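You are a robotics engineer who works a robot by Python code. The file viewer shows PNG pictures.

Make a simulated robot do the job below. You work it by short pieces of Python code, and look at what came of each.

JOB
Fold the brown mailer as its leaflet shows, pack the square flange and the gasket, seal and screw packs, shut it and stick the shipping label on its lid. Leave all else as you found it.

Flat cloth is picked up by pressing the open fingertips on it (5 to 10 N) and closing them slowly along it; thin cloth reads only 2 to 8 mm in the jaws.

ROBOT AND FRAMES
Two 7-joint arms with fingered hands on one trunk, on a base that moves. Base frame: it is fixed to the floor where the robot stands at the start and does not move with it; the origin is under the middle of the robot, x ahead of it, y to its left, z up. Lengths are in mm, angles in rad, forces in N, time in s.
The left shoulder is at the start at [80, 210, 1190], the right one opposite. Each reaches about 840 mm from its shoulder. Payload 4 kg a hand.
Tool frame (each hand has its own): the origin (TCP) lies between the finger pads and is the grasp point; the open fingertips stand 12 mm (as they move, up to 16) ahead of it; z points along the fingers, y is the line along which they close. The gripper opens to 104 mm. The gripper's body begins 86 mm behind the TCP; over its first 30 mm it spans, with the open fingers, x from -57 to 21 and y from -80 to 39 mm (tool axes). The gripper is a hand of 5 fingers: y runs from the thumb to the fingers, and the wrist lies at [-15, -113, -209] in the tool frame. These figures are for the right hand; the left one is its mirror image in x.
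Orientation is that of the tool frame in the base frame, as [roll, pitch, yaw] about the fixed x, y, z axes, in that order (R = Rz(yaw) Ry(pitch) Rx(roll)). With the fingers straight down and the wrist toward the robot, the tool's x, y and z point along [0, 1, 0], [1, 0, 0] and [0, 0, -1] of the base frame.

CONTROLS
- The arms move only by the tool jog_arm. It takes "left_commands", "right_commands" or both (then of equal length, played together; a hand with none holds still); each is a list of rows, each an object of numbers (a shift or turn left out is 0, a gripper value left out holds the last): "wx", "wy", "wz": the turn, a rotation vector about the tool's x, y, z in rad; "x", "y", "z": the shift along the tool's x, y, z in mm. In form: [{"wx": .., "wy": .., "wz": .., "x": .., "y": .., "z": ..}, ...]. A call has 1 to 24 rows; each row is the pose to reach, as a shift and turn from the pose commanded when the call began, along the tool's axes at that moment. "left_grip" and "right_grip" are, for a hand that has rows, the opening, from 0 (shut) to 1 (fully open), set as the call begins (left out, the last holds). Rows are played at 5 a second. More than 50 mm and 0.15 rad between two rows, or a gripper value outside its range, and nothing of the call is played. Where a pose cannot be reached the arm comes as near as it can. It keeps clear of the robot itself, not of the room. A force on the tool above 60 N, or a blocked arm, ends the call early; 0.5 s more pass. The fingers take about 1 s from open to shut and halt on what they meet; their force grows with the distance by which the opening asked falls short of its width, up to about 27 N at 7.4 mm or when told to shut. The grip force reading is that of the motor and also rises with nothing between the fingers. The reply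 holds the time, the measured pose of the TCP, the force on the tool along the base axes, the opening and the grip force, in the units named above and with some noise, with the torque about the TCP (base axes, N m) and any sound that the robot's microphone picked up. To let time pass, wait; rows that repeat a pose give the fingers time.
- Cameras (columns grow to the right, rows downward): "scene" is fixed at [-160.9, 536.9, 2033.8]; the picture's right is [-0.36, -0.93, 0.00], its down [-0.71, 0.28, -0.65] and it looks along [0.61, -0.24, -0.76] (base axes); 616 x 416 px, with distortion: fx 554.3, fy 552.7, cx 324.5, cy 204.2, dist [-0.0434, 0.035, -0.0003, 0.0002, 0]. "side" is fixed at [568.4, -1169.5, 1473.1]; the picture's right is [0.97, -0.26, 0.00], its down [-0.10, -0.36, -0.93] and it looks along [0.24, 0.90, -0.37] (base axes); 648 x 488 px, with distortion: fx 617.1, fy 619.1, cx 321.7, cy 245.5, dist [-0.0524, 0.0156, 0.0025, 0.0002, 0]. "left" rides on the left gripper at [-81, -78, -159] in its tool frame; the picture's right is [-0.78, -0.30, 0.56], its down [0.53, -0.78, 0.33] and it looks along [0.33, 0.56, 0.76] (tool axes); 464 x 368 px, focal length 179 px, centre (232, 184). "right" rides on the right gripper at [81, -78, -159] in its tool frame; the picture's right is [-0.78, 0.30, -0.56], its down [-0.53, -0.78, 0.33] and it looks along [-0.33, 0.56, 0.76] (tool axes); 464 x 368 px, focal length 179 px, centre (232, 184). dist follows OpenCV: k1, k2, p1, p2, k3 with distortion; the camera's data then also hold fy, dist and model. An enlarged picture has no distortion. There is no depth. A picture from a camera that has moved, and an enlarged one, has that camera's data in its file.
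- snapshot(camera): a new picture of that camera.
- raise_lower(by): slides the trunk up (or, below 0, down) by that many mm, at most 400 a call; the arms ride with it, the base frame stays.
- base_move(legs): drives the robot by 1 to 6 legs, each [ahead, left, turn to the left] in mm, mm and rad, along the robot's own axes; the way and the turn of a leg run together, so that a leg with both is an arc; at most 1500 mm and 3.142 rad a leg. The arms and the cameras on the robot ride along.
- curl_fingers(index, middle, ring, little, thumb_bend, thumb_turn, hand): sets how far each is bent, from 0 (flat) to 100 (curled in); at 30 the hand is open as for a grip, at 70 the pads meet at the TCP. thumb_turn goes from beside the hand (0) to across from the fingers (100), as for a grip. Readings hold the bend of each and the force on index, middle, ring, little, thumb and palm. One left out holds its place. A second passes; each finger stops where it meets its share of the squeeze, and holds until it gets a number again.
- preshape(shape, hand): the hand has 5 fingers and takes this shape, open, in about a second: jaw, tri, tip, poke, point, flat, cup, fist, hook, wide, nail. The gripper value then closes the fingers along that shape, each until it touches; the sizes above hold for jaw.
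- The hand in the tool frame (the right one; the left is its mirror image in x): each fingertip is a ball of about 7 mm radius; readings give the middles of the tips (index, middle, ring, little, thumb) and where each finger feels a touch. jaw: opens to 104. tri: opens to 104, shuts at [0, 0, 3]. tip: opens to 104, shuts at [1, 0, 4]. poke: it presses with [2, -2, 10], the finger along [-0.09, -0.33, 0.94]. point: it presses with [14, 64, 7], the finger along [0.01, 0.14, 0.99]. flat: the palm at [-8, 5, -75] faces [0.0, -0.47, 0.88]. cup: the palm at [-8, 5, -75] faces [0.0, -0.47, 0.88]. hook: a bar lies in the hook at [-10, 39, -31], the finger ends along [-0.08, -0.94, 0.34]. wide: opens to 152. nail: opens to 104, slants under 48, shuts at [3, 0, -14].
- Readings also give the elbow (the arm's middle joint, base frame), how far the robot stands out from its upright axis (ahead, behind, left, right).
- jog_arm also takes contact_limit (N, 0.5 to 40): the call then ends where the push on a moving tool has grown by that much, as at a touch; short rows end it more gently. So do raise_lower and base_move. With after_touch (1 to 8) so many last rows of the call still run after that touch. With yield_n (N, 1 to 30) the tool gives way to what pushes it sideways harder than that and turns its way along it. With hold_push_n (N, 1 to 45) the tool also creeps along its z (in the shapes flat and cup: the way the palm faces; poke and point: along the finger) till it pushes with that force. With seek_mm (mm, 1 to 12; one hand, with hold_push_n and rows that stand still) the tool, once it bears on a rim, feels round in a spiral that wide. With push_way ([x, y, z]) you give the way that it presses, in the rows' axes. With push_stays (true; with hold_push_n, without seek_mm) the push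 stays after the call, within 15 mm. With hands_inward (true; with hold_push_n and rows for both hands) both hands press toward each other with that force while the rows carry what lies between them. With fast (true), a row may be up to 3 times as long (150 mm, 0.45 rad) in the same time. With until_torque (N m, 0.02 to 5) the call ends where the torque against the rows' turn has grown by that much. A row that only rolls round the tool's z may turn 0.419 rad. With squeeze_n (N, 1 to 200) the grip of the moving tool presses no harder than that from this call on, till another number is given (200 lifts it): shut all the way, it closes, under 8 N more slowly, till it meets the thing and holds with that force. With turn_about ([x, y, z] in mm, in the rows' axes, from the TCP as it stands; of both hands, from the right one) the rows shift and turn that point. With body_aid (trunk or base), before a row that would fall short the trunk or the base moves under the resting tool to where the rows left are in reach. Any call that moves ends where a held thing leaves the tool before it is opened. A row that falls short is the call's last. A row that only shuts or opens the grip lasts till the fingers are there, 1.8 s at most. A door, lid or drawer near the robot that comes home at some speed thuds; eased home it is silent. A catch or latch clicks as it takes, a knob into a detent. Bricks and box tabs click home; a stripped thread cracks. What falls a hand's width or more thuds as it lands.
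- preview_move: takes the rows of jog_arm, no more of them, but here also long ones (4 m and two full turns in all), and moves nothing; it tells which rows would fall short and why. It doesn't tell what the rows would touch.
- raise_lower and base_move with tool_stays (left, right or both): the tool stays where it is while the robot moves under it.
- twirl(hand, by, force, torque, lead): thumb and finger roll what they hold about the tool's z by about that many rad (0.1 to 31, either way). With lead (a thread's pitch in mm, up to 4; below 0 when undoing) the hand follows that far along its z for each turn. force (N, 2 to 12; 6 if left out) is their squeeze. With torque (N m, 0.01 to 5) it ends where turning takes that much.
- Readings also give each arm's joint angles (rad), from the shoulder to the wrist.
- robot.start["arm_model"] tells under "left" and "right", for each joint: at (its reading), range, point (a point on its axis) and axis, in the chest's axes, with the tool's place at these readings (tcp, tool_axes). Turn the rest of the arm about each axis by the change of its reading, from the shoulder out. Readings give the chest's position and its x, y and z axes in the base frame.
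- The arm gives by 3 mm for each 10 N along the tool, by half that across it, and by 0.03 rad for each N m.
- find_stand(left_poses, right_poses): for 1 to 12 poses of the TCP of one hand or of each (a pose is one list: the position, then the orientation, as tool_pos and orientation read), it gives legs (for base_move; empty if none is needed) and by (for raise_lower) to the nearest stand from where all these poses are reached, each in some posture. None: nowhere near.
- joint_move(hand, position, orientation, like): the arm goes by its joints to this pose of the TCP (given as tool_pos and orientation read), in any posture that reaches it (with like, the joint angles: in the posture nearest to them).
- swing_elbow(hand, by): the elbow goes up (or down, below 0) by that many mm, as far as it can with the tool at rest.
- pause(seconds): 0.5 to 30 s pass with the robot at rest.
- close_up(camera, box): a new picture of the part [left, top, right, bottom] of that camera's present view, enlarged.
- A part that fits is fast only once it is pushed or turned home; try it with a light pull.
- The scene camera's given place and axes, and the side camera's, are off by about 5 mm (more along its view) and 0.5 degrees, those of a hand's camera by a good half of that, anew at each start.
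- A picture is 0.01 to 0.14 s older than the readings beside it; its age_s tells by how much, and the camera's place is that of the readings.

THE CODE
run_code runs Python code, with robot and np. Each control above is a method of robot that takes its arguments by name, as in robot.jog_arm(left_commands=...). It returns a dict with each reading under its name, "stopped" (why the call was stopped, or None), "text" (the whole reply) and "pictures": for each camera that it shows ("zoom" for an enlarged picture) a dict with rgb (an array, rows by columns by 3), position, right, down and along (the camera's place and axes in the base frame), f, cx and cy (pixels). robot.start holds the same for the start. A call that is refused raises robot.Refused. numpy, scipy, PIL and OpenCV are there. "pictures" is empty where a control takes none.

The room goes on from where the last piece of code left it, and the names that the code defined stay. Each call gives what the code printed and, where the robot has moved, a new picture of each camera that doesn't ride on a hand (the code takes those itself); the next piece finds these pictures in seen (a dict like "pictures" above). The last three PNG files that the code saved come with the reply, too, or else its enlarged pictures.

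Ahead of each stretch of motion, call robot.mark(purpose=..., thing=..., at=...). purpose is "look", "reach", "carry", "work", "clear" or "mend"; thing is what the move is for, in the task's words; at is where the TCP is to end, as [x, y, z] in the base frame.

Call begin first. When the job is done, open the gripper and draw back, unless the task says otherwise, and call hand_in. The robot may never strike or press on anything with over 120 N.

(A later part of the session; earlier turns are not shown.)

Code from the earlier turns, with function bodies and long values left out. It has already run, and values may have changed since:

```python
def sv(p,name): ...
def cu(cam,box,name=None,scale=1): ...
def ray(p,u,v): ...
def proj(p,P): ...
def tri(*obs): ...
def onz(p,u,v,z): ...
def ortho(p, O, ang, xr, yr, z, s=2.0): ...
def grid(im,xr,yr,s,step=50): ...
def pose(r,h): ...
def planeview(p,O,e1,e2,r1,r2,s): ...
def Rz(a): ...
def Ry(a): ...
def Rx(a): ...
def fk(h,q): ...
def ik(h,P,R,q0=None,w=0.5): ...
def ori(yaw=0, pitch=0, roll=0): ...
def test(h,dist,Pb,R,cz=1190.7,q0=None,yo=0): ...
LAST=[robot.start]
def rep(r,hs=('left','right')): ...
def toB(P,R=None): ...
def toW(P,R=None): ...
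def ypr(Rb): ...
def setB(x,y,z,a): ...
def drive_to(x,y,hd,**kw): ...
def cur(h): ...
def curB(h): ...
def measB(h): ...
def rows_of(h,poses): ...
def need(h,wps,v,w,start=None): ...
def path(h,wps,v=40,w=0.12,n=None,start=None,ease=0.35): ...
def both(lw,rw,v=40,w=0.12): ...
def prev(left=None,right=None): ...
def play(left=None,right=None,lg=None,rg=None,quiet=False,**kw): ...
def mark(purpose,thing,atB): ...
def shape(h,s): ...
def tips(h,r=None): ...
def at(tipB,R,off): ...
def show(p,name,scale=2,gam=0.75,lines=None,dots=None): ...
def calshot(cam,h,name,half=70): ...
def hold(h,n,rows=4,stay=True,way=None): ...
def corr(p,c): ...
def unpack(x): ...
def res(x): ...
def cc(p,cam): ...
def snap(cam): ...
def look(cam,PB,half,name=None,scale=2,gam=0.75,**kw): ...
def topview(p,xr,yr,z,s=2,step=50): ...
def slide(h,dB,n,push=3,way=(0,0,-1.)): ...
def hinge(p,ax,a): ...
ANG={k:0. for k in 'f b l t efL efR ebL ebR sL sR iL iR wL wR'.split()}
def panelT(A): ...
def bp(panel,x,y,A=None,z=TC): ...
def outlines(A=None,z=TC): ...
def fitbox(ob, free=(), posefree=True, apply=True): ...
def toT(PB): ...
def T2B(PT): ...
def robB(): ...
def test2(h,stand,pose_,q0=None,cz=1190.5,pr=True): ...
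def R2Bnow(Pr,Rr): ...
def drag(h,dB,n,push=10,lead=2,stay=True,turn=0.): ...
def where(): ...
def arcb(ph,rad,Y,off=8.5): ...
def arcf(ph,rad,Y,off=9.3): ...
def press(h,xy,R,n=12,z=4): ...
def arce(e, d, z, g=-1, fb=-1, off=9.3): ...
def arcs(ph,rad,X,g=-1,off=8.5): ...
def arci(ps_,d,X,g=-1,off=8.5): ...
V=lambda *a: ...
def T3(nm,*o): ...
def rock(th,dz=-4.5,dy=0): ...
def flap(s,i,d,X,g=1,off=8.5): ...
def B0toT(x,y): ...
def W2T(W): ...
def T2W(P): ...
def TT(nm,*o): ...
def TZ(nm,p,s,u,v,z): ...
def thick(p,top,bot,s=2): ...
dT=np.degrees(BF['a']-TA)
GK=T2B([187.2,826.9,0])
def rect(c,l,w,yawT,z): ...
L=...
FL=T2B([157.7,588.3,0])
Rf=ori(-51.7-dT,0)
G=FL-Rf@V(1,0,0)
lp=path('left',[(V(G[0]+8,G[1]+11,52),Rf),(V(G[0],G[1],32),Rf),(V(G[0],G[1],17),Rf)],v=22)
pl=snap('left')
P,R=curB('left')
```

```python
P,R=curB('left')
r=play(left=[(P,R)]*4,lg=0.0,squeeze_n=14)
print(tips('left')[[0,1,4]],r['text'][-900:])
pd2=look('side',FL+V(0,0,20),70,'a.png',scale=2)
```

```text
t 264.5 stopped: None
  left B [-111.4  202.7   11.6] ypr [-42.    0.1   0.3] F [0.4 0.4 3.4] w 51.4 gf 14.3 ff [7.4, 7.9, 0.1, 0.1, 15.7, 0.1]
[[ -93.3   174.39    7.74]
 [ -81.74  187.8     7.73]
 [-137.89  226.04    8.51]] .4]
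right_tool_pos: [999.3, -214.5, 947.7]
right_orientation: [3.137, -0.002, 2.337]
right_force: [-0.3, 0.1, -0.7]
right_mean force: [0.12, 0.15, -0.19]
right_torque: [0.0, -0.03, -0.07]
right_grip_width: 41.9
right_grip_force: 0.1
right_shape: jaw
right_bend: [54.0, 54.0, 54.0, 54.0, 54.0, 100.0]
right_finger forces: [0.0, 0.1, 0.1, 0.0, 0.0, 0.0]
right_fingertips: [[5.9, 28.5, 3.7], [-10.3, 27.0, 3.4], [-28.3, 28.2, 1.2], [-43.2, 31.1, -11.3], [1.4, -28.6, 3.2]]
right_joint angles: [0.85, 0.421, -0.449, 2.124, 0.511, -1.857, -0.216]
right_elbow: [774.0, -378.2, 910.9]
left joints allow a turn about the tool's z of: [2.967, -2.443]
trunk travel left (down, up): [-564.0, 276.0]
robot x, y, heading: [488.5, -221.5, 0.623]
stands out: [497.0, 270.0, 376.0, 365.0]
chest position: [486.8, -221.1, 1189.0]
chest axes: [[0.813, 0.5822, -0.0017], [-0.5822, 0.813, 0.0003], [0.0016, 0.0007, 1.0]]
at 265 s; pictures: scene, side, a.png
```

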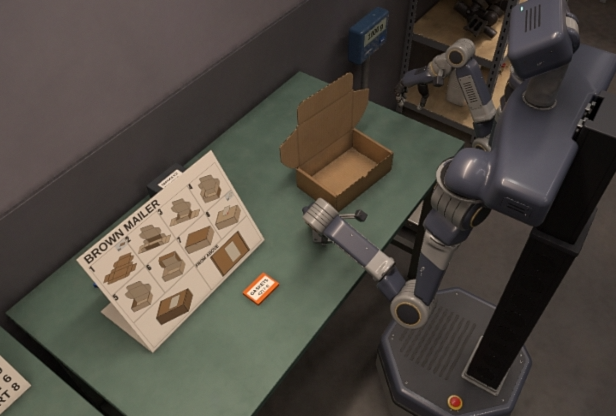

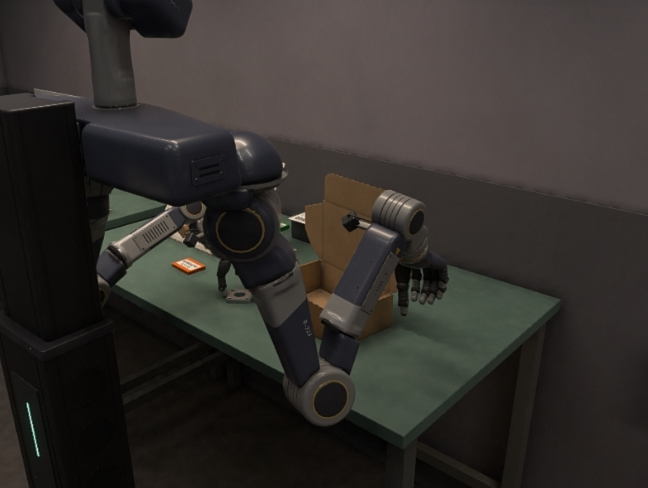

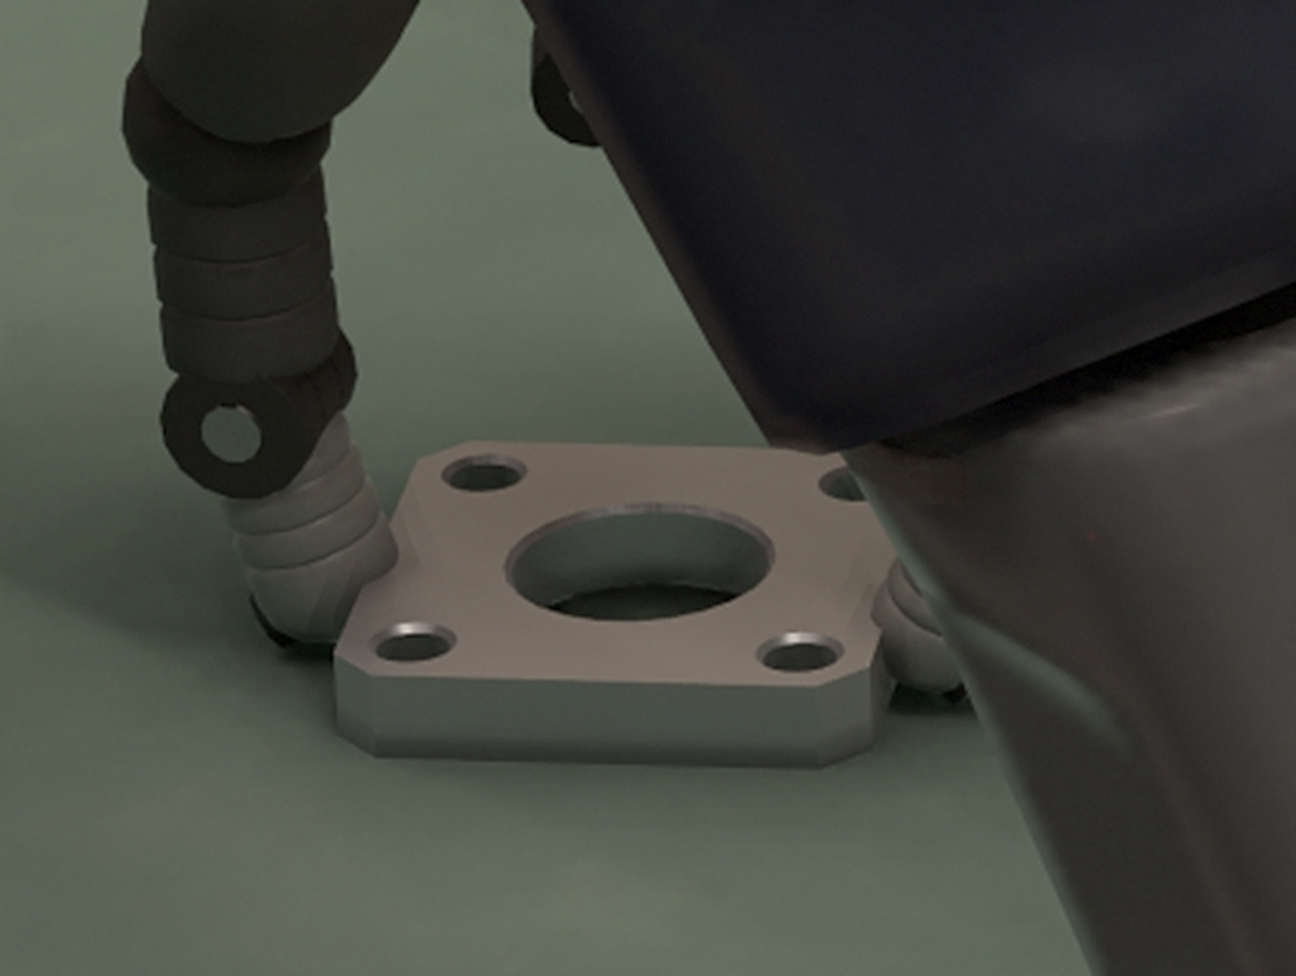

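```python
mark('carry','square flange',V(18,-42,14))
P,R=curB('left')
r=play(left=path('left',[(P+V(0,0,30),R)],v=9))
print(tips('left')[[0,1,4]])
pd2=look('side',FL+V(0,0,30),70,'a.png',scale=2)
pl=snap('left');show(pl,'b.png',scale=3)
```

```text
t 265.8 stopped: None
  left B [-111.4  203.9   42.9] ypr [-42.    0.    0.2] F [-0.4  0.1 -2.3] w 51.4 gf 14.2 ff [7.4, 6.3, 0.1, 0.1, 13.7, 0.0]
[[ -93.32  175.6    38.99]
 [ -81.77  189.01   38.95]
 [-138.31  226.8    39.48]]
at 266 s; pictures: scene, side, a.png, b.png
```

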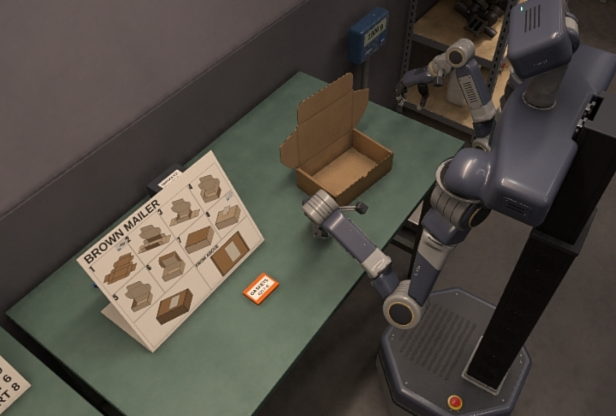

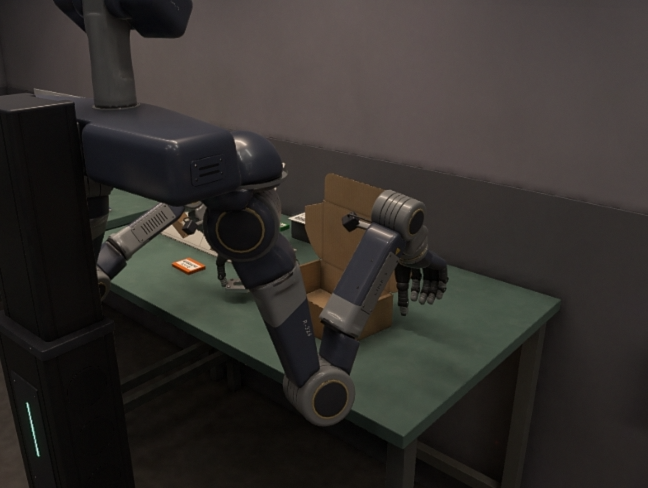

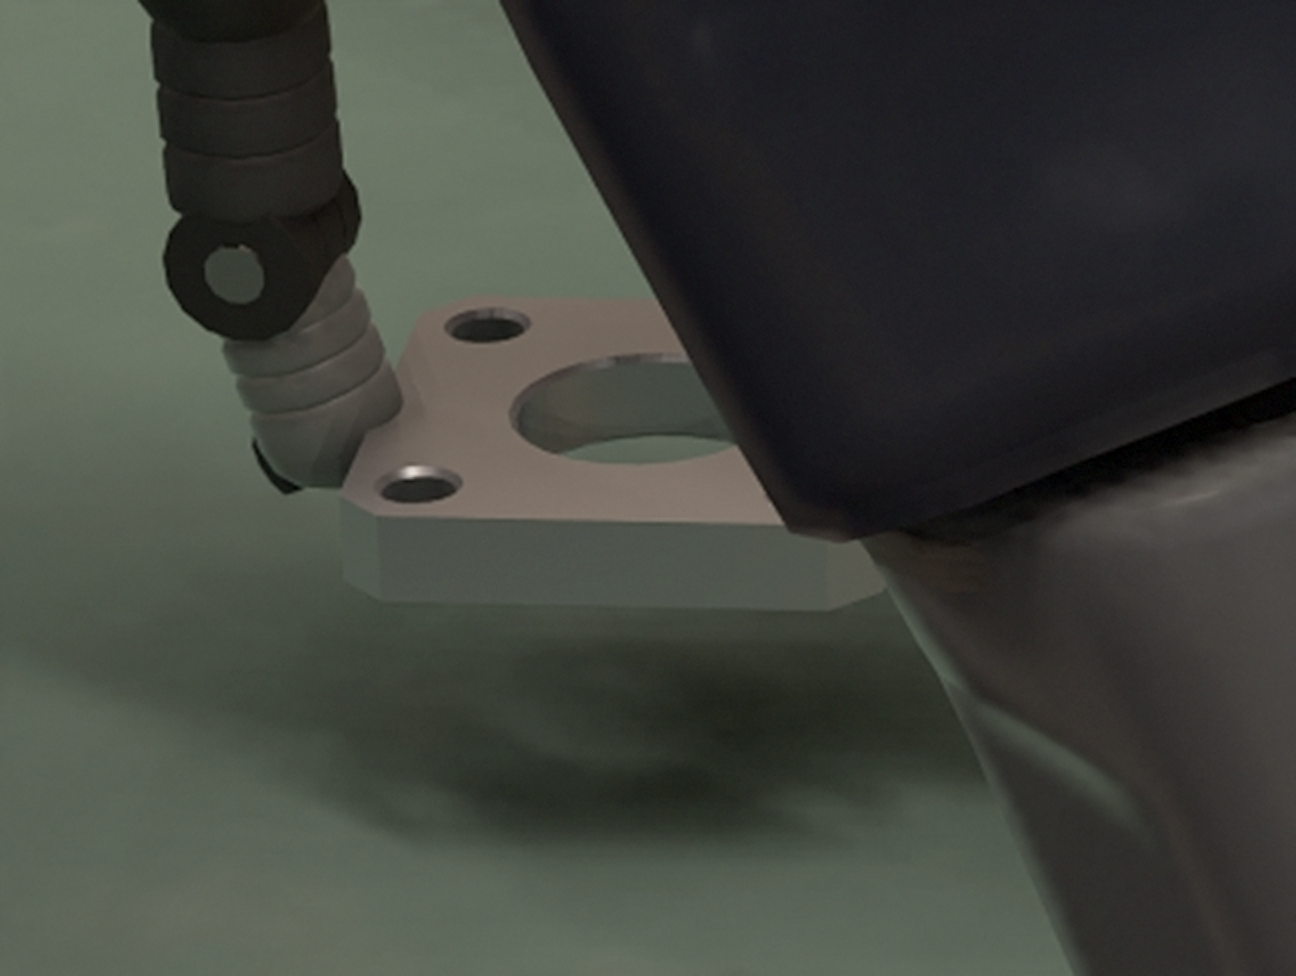

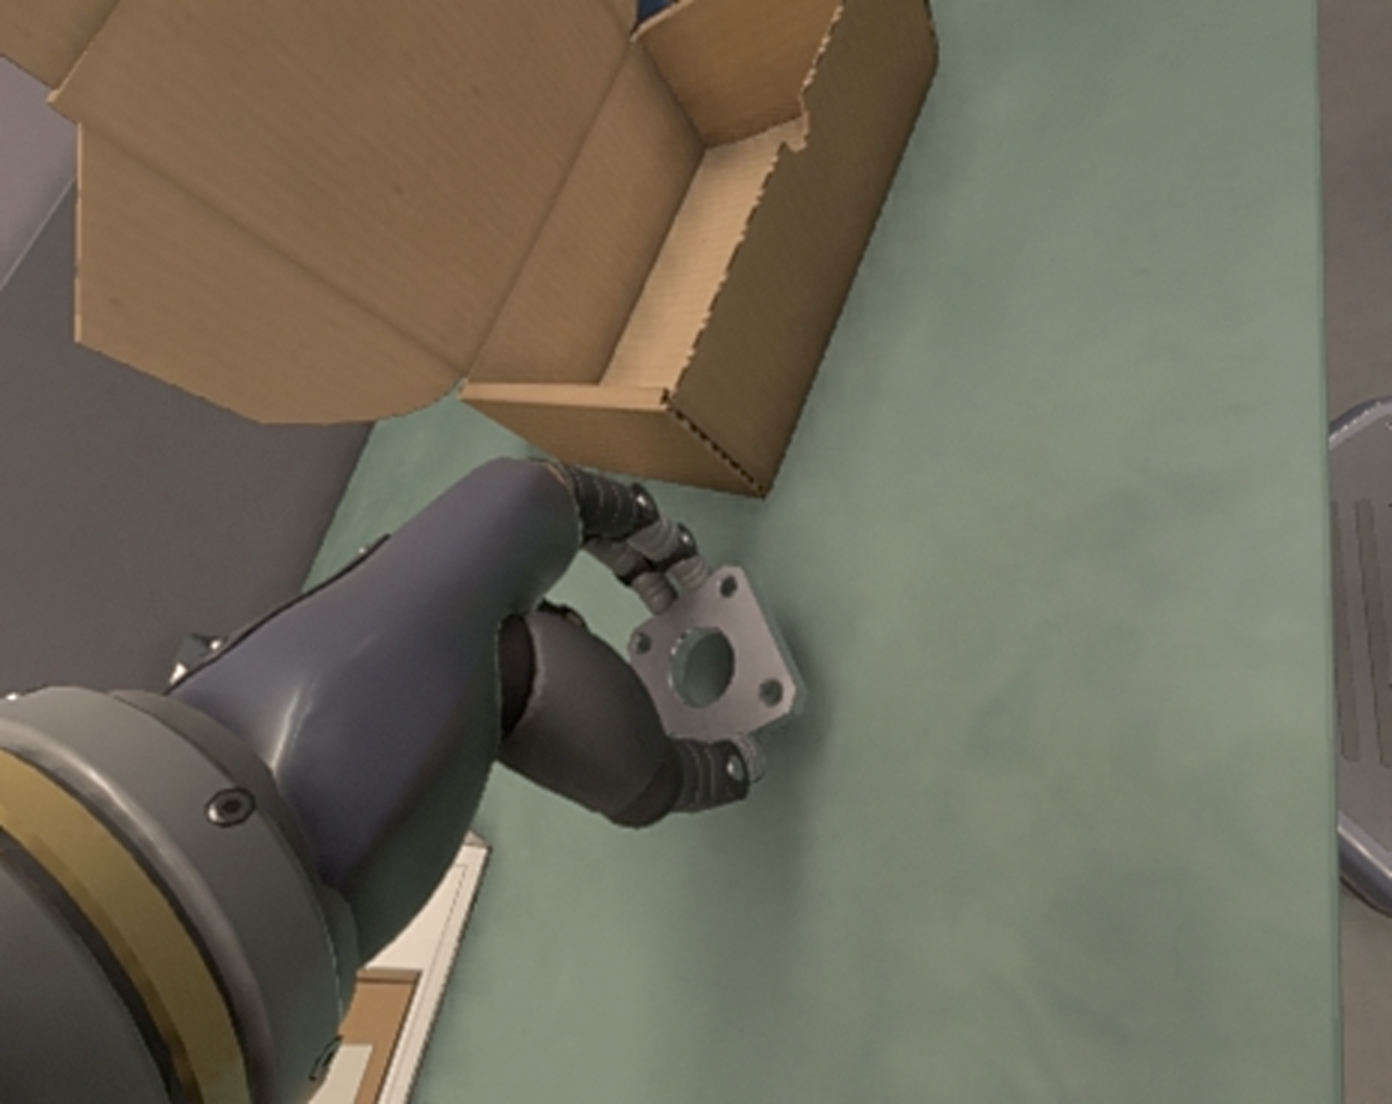

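```python
R0=ori(0,0)
lp=path('left',[(V(-105,198,95),ori(-38,0)),(V(-65,130,118),ori(-25,0)),(V(-5,0,112),ori(-5,0)),(V(14,-40,75),R0),(V(16,-44,22),R0)],v=32)
print(len(lp));prev(left=lp)
r=play(left=lp)
pl=snap('left');show(pl,'b.png',scale=3)
ps=look('scene',[20,0,60],200,'a.png',scale=2)
```

```text
14
preview: every row is in reach
left fingertips at the last pose, as now bent (base frame): [[976.0, 14.0, 817.0], [969.0, 31.0, 817.0], [930.0, 31.0, 886.0], [923.0, 41.0, 891.0], [912.0, -5.0, 818.0]]
t 269.6 stopped: None
  left B [ 16.1 -43.8  20.6] ypr [-0.3 -0.3  0.1] F [ 0.1 -0.3 -1.4] w 51.2 gf 14.0 ff [7.1, 7.4, 0.1, 0.1, 14.3, 0.0]
at 270 s; pictures: scene, side, b.png, a.png
```

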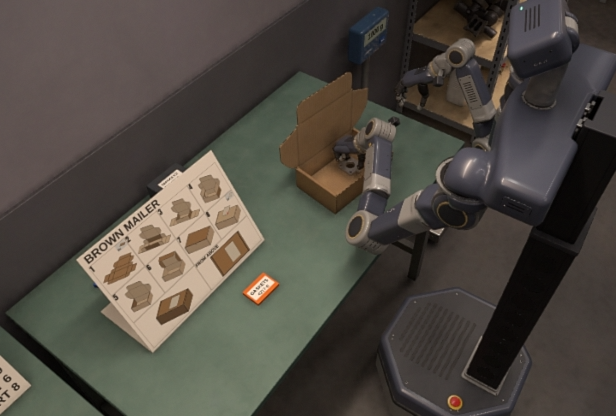

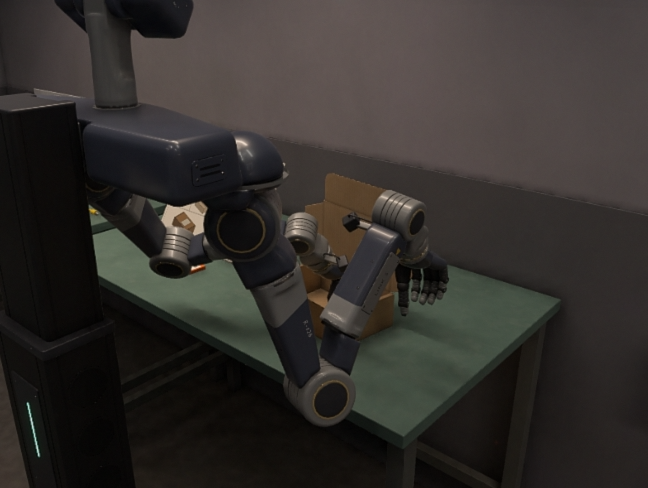

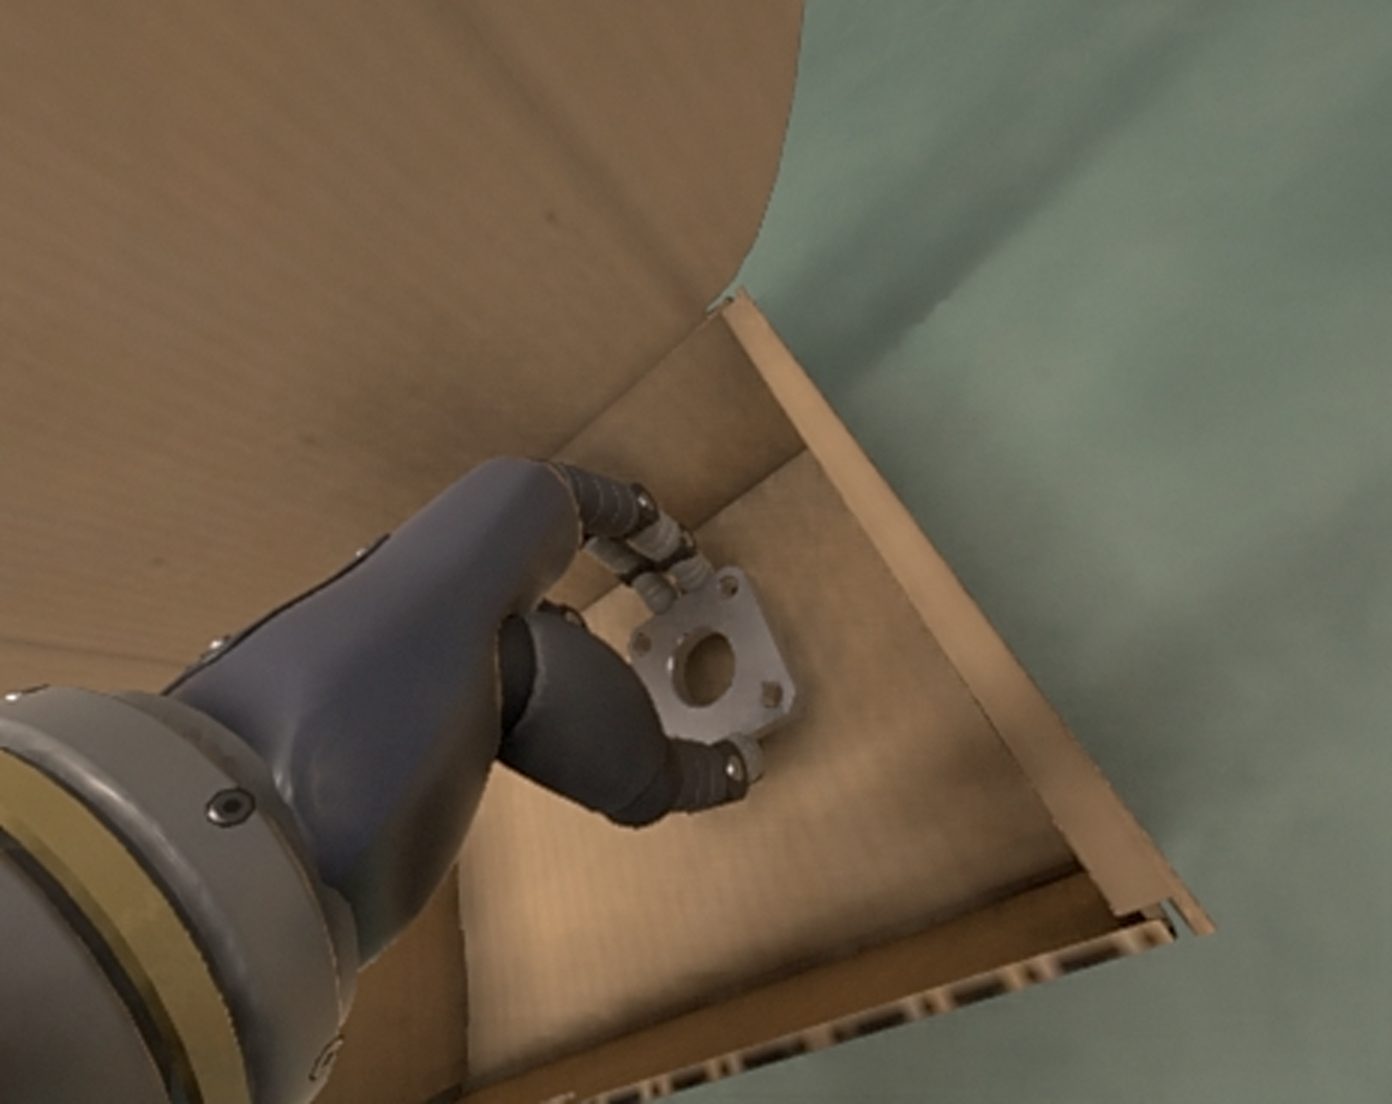

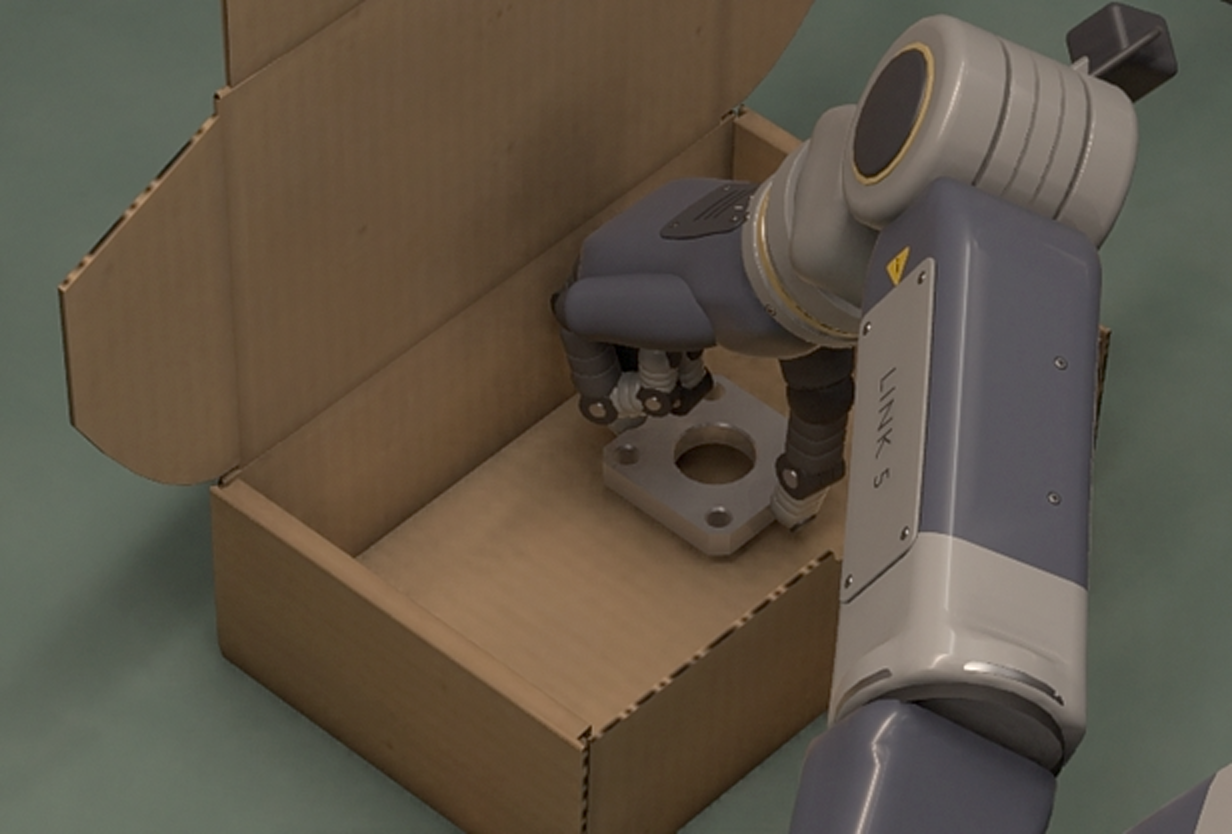

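```python
r=play(left=path('left',[(V(16,-44,10),R0)],v=3,ease=0),contact_limit=2)
P,R=curB('left');print(P)
Rg=ori(-3.7-dT,0);Gg=GK-Rg@V(1,0,0)
lp=[(P,R)]*3+path('left',[(P+V(-1,0,30),R0),(V(5,-20,105),R0),(V(-30,120,122),ori(2,0)),(V(-100,370,85),Rg),(V(Gg[0],Gg[1],42),Rg)],v=42)
print(len(lp));prev(left=lp)
```

```text
off left 5.9 0.007
t 271.0 stopped: stopped in row 4 (left hand): the force on the tool changed by as much as was asked; the commanded pose now lies on the row's line, as far along as the tool got
  left B [ 15.5 -41.7  15.4] ypr [-0.3 -0.3  0.1] F [-0.3  0.1 -0.4] w 51.2 gf 14.1 ff [7.2, 7.5, 0.1, 0.0, 14.1, 0.1]
[ 15.48 -41.66  15.4 ]
19
preview: every row is in reach
left fingertips at the last pose, as now bent (base frame): [[654.0, 405.0, 837.0], [645.0, 421.0, 837.0], [605.0, 417.0, 906.0], [598.0, 426.0, 911.0], [590.0, 379.0, 838.0]]
at 271 s; pictures: scene, side
```

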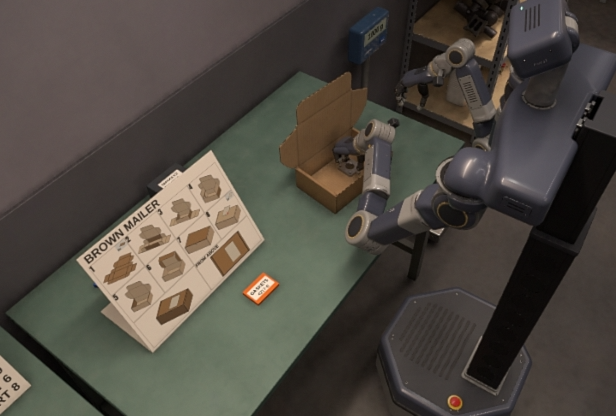

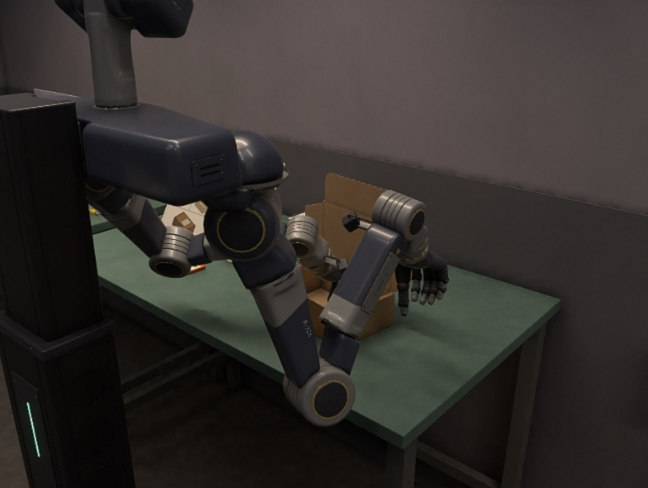

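```python
mark('clear','square flange',V(5,-20,105))
r=play(left=lp[:8],lg=0.67,quiet=True) if False else None
mark('reach','gasket pack',V(Gg[0],Gg[1],42))
r=play(left=lp,lg=0.67)
pl=snap('left');show(pl,'b.png',scale=3,lines=[rect((187.2,826.9),55.7,79.4,-3.7,8.3)])
ps=look('scene',[20,0,60],200,'a.png',scale=2,lines=outlines(ANG))
print(tips('left'))
```

```text
t 276.8 stopped: None
  left B [-123.   440.7   43.4] ypr [ 5.7  0.4 -0.1] F [0.6 0.6 0.2] w 70.0 gf 0.0 ff [0.0, 0.0, 0.0, 0.0, 0.1, 0.0]
[[ -81.38  436.72   39.92]
 [ -82.01  454.05   39.81]
 [-133.29  464.83   97.72]
 [-135.41  476.28  105.6 ]
 [-165.64  436.09   40.27]]
at 277 s; pictures: scene, side, b.png, a.png
```

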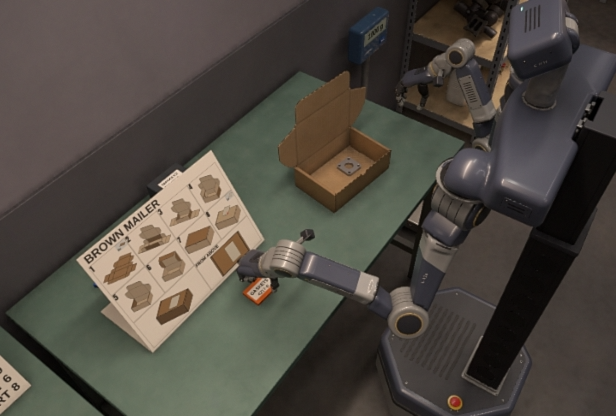

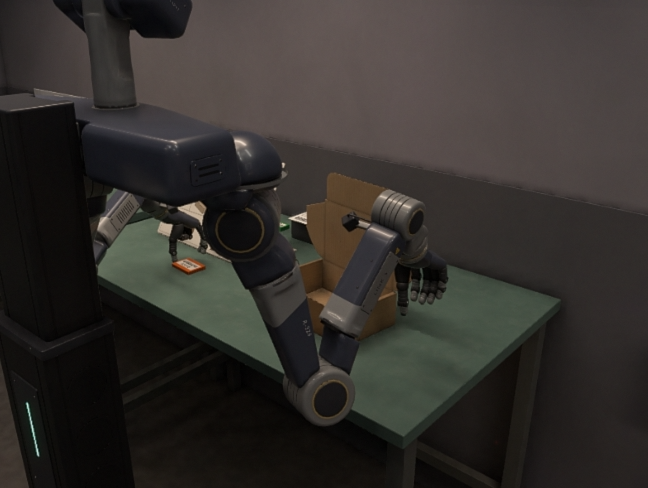

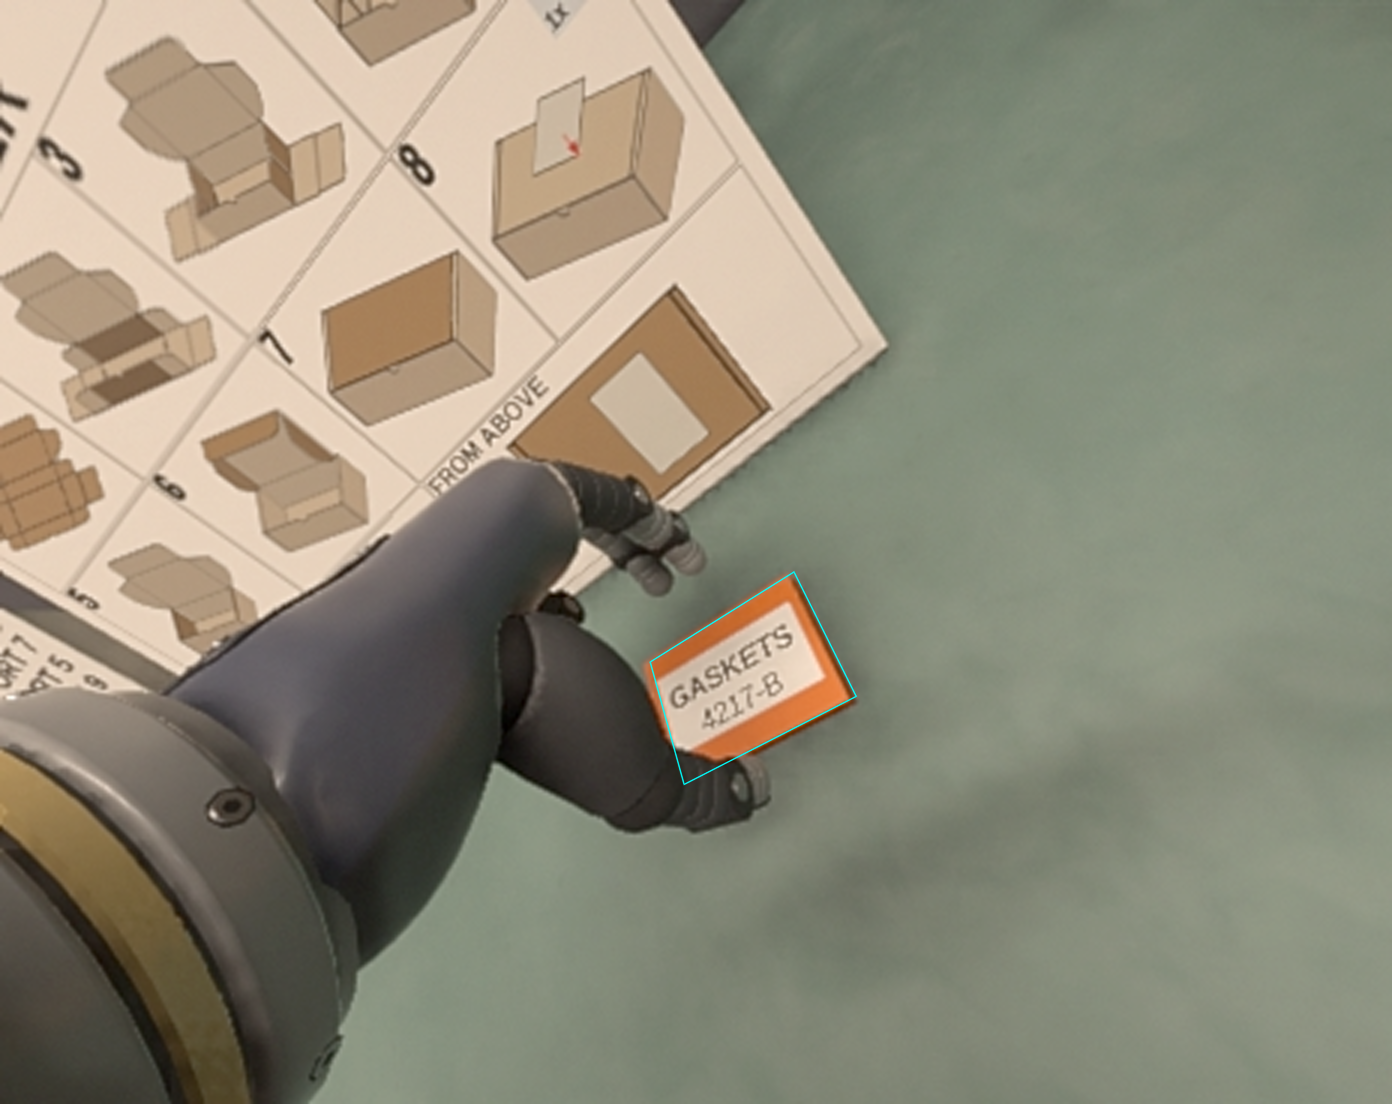

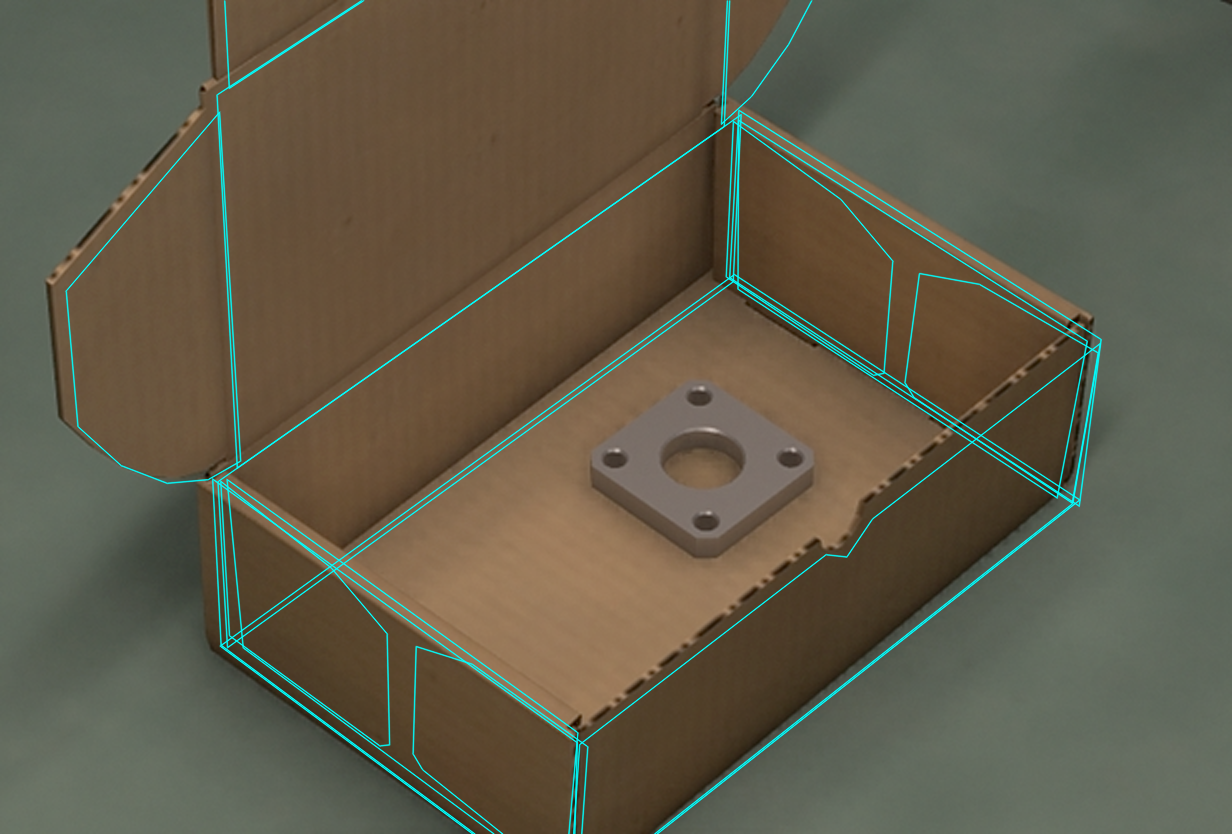

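```python
Rg=ori(-3.7-dT,0.6)
Gg2=Gg+V(0.5,3,0)
r=play(left=path('left',[(V(Gg2[0],Gg2[1],18),Rg)],v=12))
r=play(left=path('left',[(V(Gg2[0],Gg2[1],6),Rg)],v=3,ease=0),contact_limit=2.5)
print(tips('left')[[0,1,4]])
pl=snap('left');show(pl,'b.png',scale=3,lines=[rect((187.2,826.9),55.7,79.4,-3.7,8.3)])
```

```text
t 277.9 stopped: None
  left B [-121.6  443.6   18.1] ypr [ 5.7  0.4 -0.1] F [ 0.1 -0.   1. ] w 70.0 gf 0.1 ff [0.0, 0.0, 0.1, 0.0, 0.1, 0.0]
   off left 6.7 0.007
t 279.2 stopped: stopped in row 4 (left hand): the force on the tool changed by as much as was asked; the commanded pose now lies on the row's line, as far along as the tool got
  left B [-122.   444.8   12.3] ypr [ 5.6  0.3 -0.1] F [-0.5 -0.6  0. ] w 69.9 gf 0.1 ff [0.0, 0.1, 0.1, 0.1, 0.0, 0.0]
[[ -80.43  440.8     8.7 ]
 [ -80.8   456.84    8.09]
 [-164.69  440.34    9.3 ]]
at 279 s; pictures: scene, side, b.png
```

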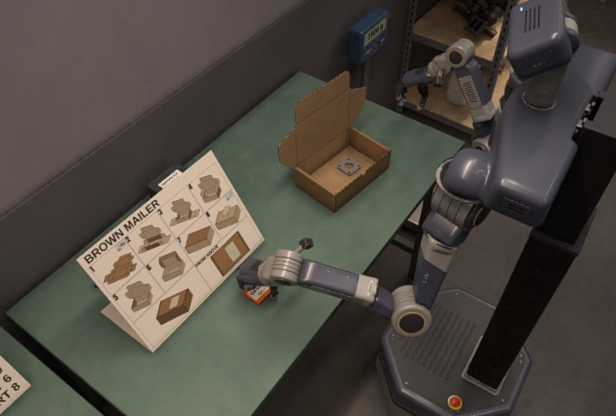

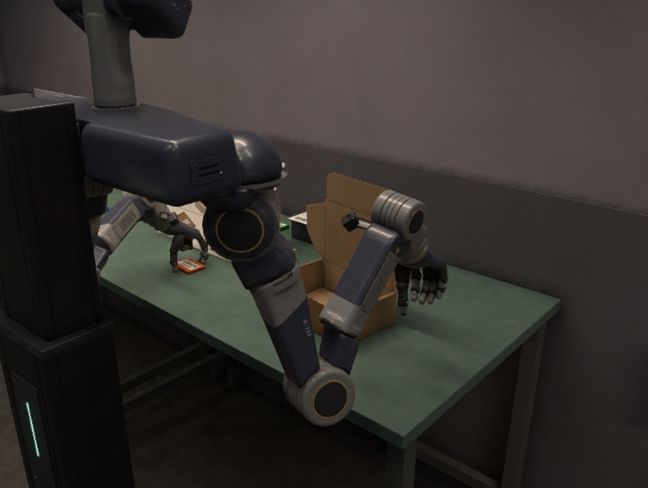

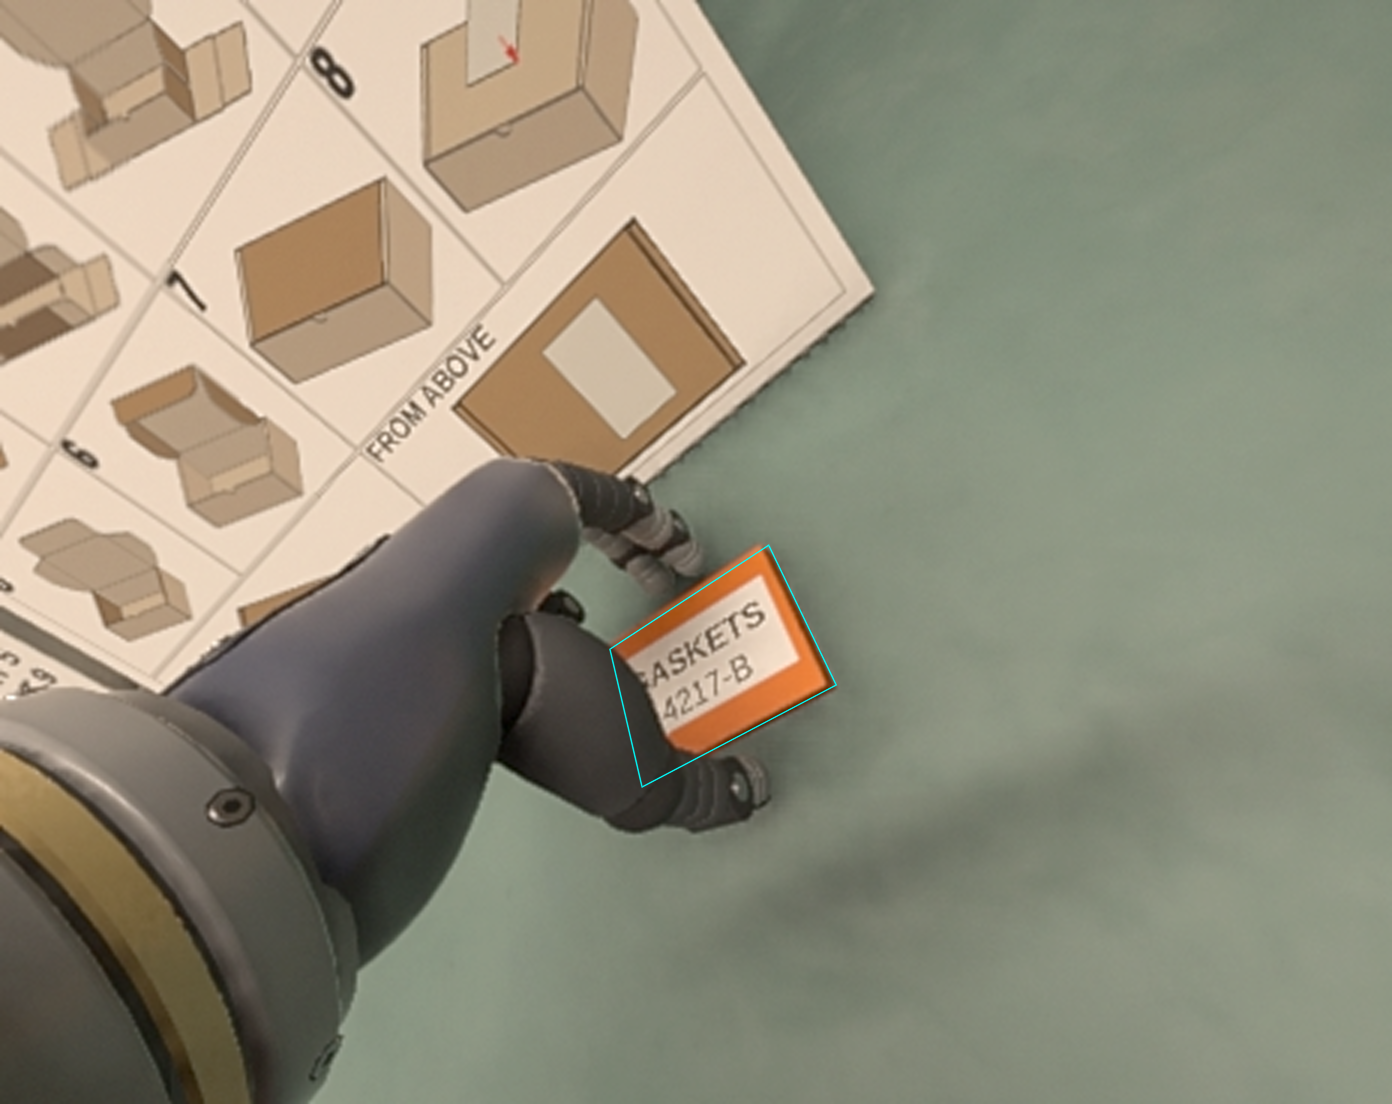

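```python
P,R=curB('left')
r=play(left=[(P+V(0,0,-1.5),R)]*4,lg=0.0,squeeze_n=8)
print(tips('left')[[0,1,4]])
pd2=look('side',GK+V(0,0,15),70,'a.png',scale=2)
```

```text
t 280.4 stopped: None
  left B [-122.1  444.3   12.3] ypr [5.7 0.9 0.1] F [ 0.4 -0.3  3.6] w 51.6 gf 6.1 ff [1.3, 1.1, 0.0, 0.0, 5.1, 0.0]
[[ -93.56  437.3     8.32]
 [ -95.94  456.16    8.43]
 [-162.96  440.75    8.86]]
at 280 s; pictures: scene, side, a.png
```

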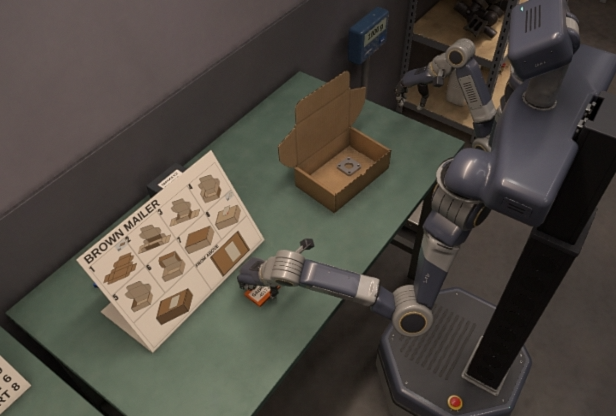

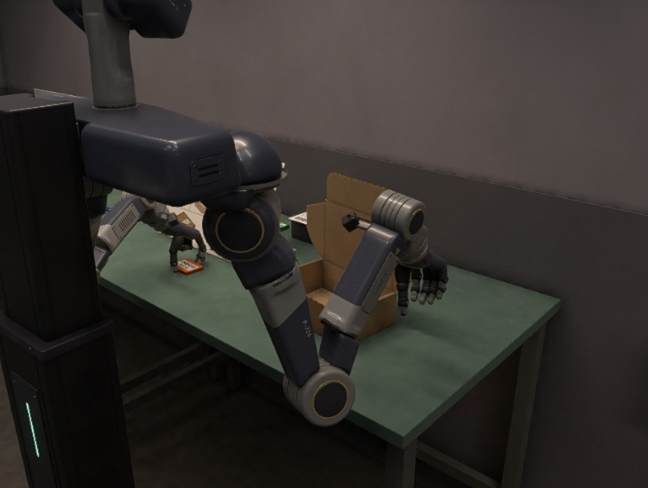

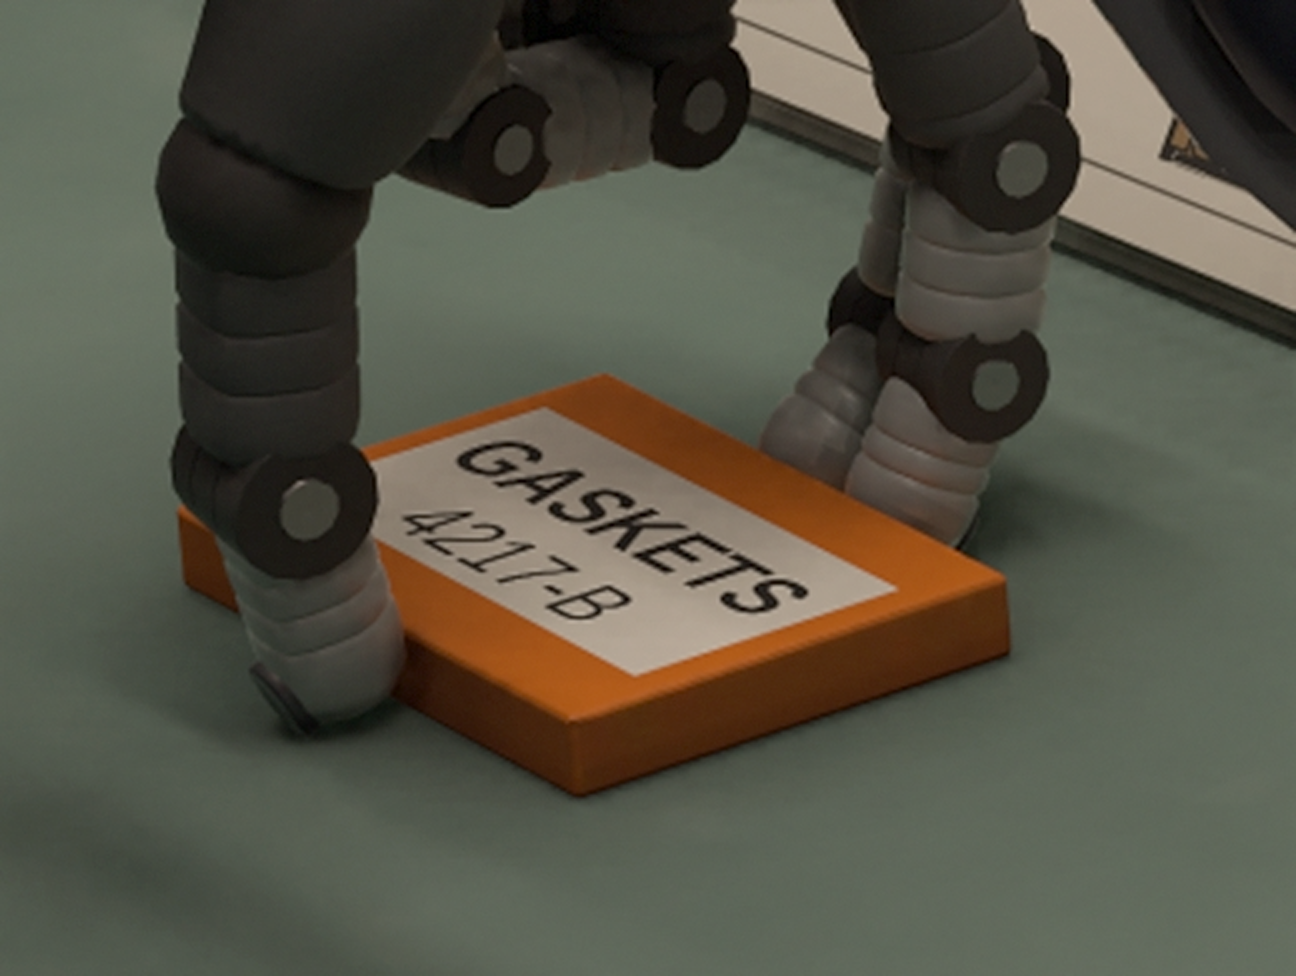

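```python
mark('carry','gasket pack',V(12,48,14))
P,R=curB('left')
r=play(left=[(P,R)]+path('left',[(P+V(0,0,28),R)],v=7))
print(tips('left')[[0,1,4]])
pd2=look('side',GK+V(0,0,30),70,'a.png',scale=2)
ps=look('scene',[20,0,80],260,'b.png',scale=2)
pd=look('side',[20,0,110],260,'c.png',scale=2)
```

```text
t 281.9 stopped: None
  left B [-122.4  443.1   38.8] ypr [5.7 1.1 0. ] F [0.2 0.9 0.5] w 49.5 gf 8.1 ff [4.1, 3.9, 0.0, 0.0, 8.1, 0.0]
[[ -93.21  437.69   34.83]
 [ -95.41  454.66   35.72]
 [-160.3   439.36   34.29]]
at 282 s; pictures: scene, side, a.png, b.png, c.png
```

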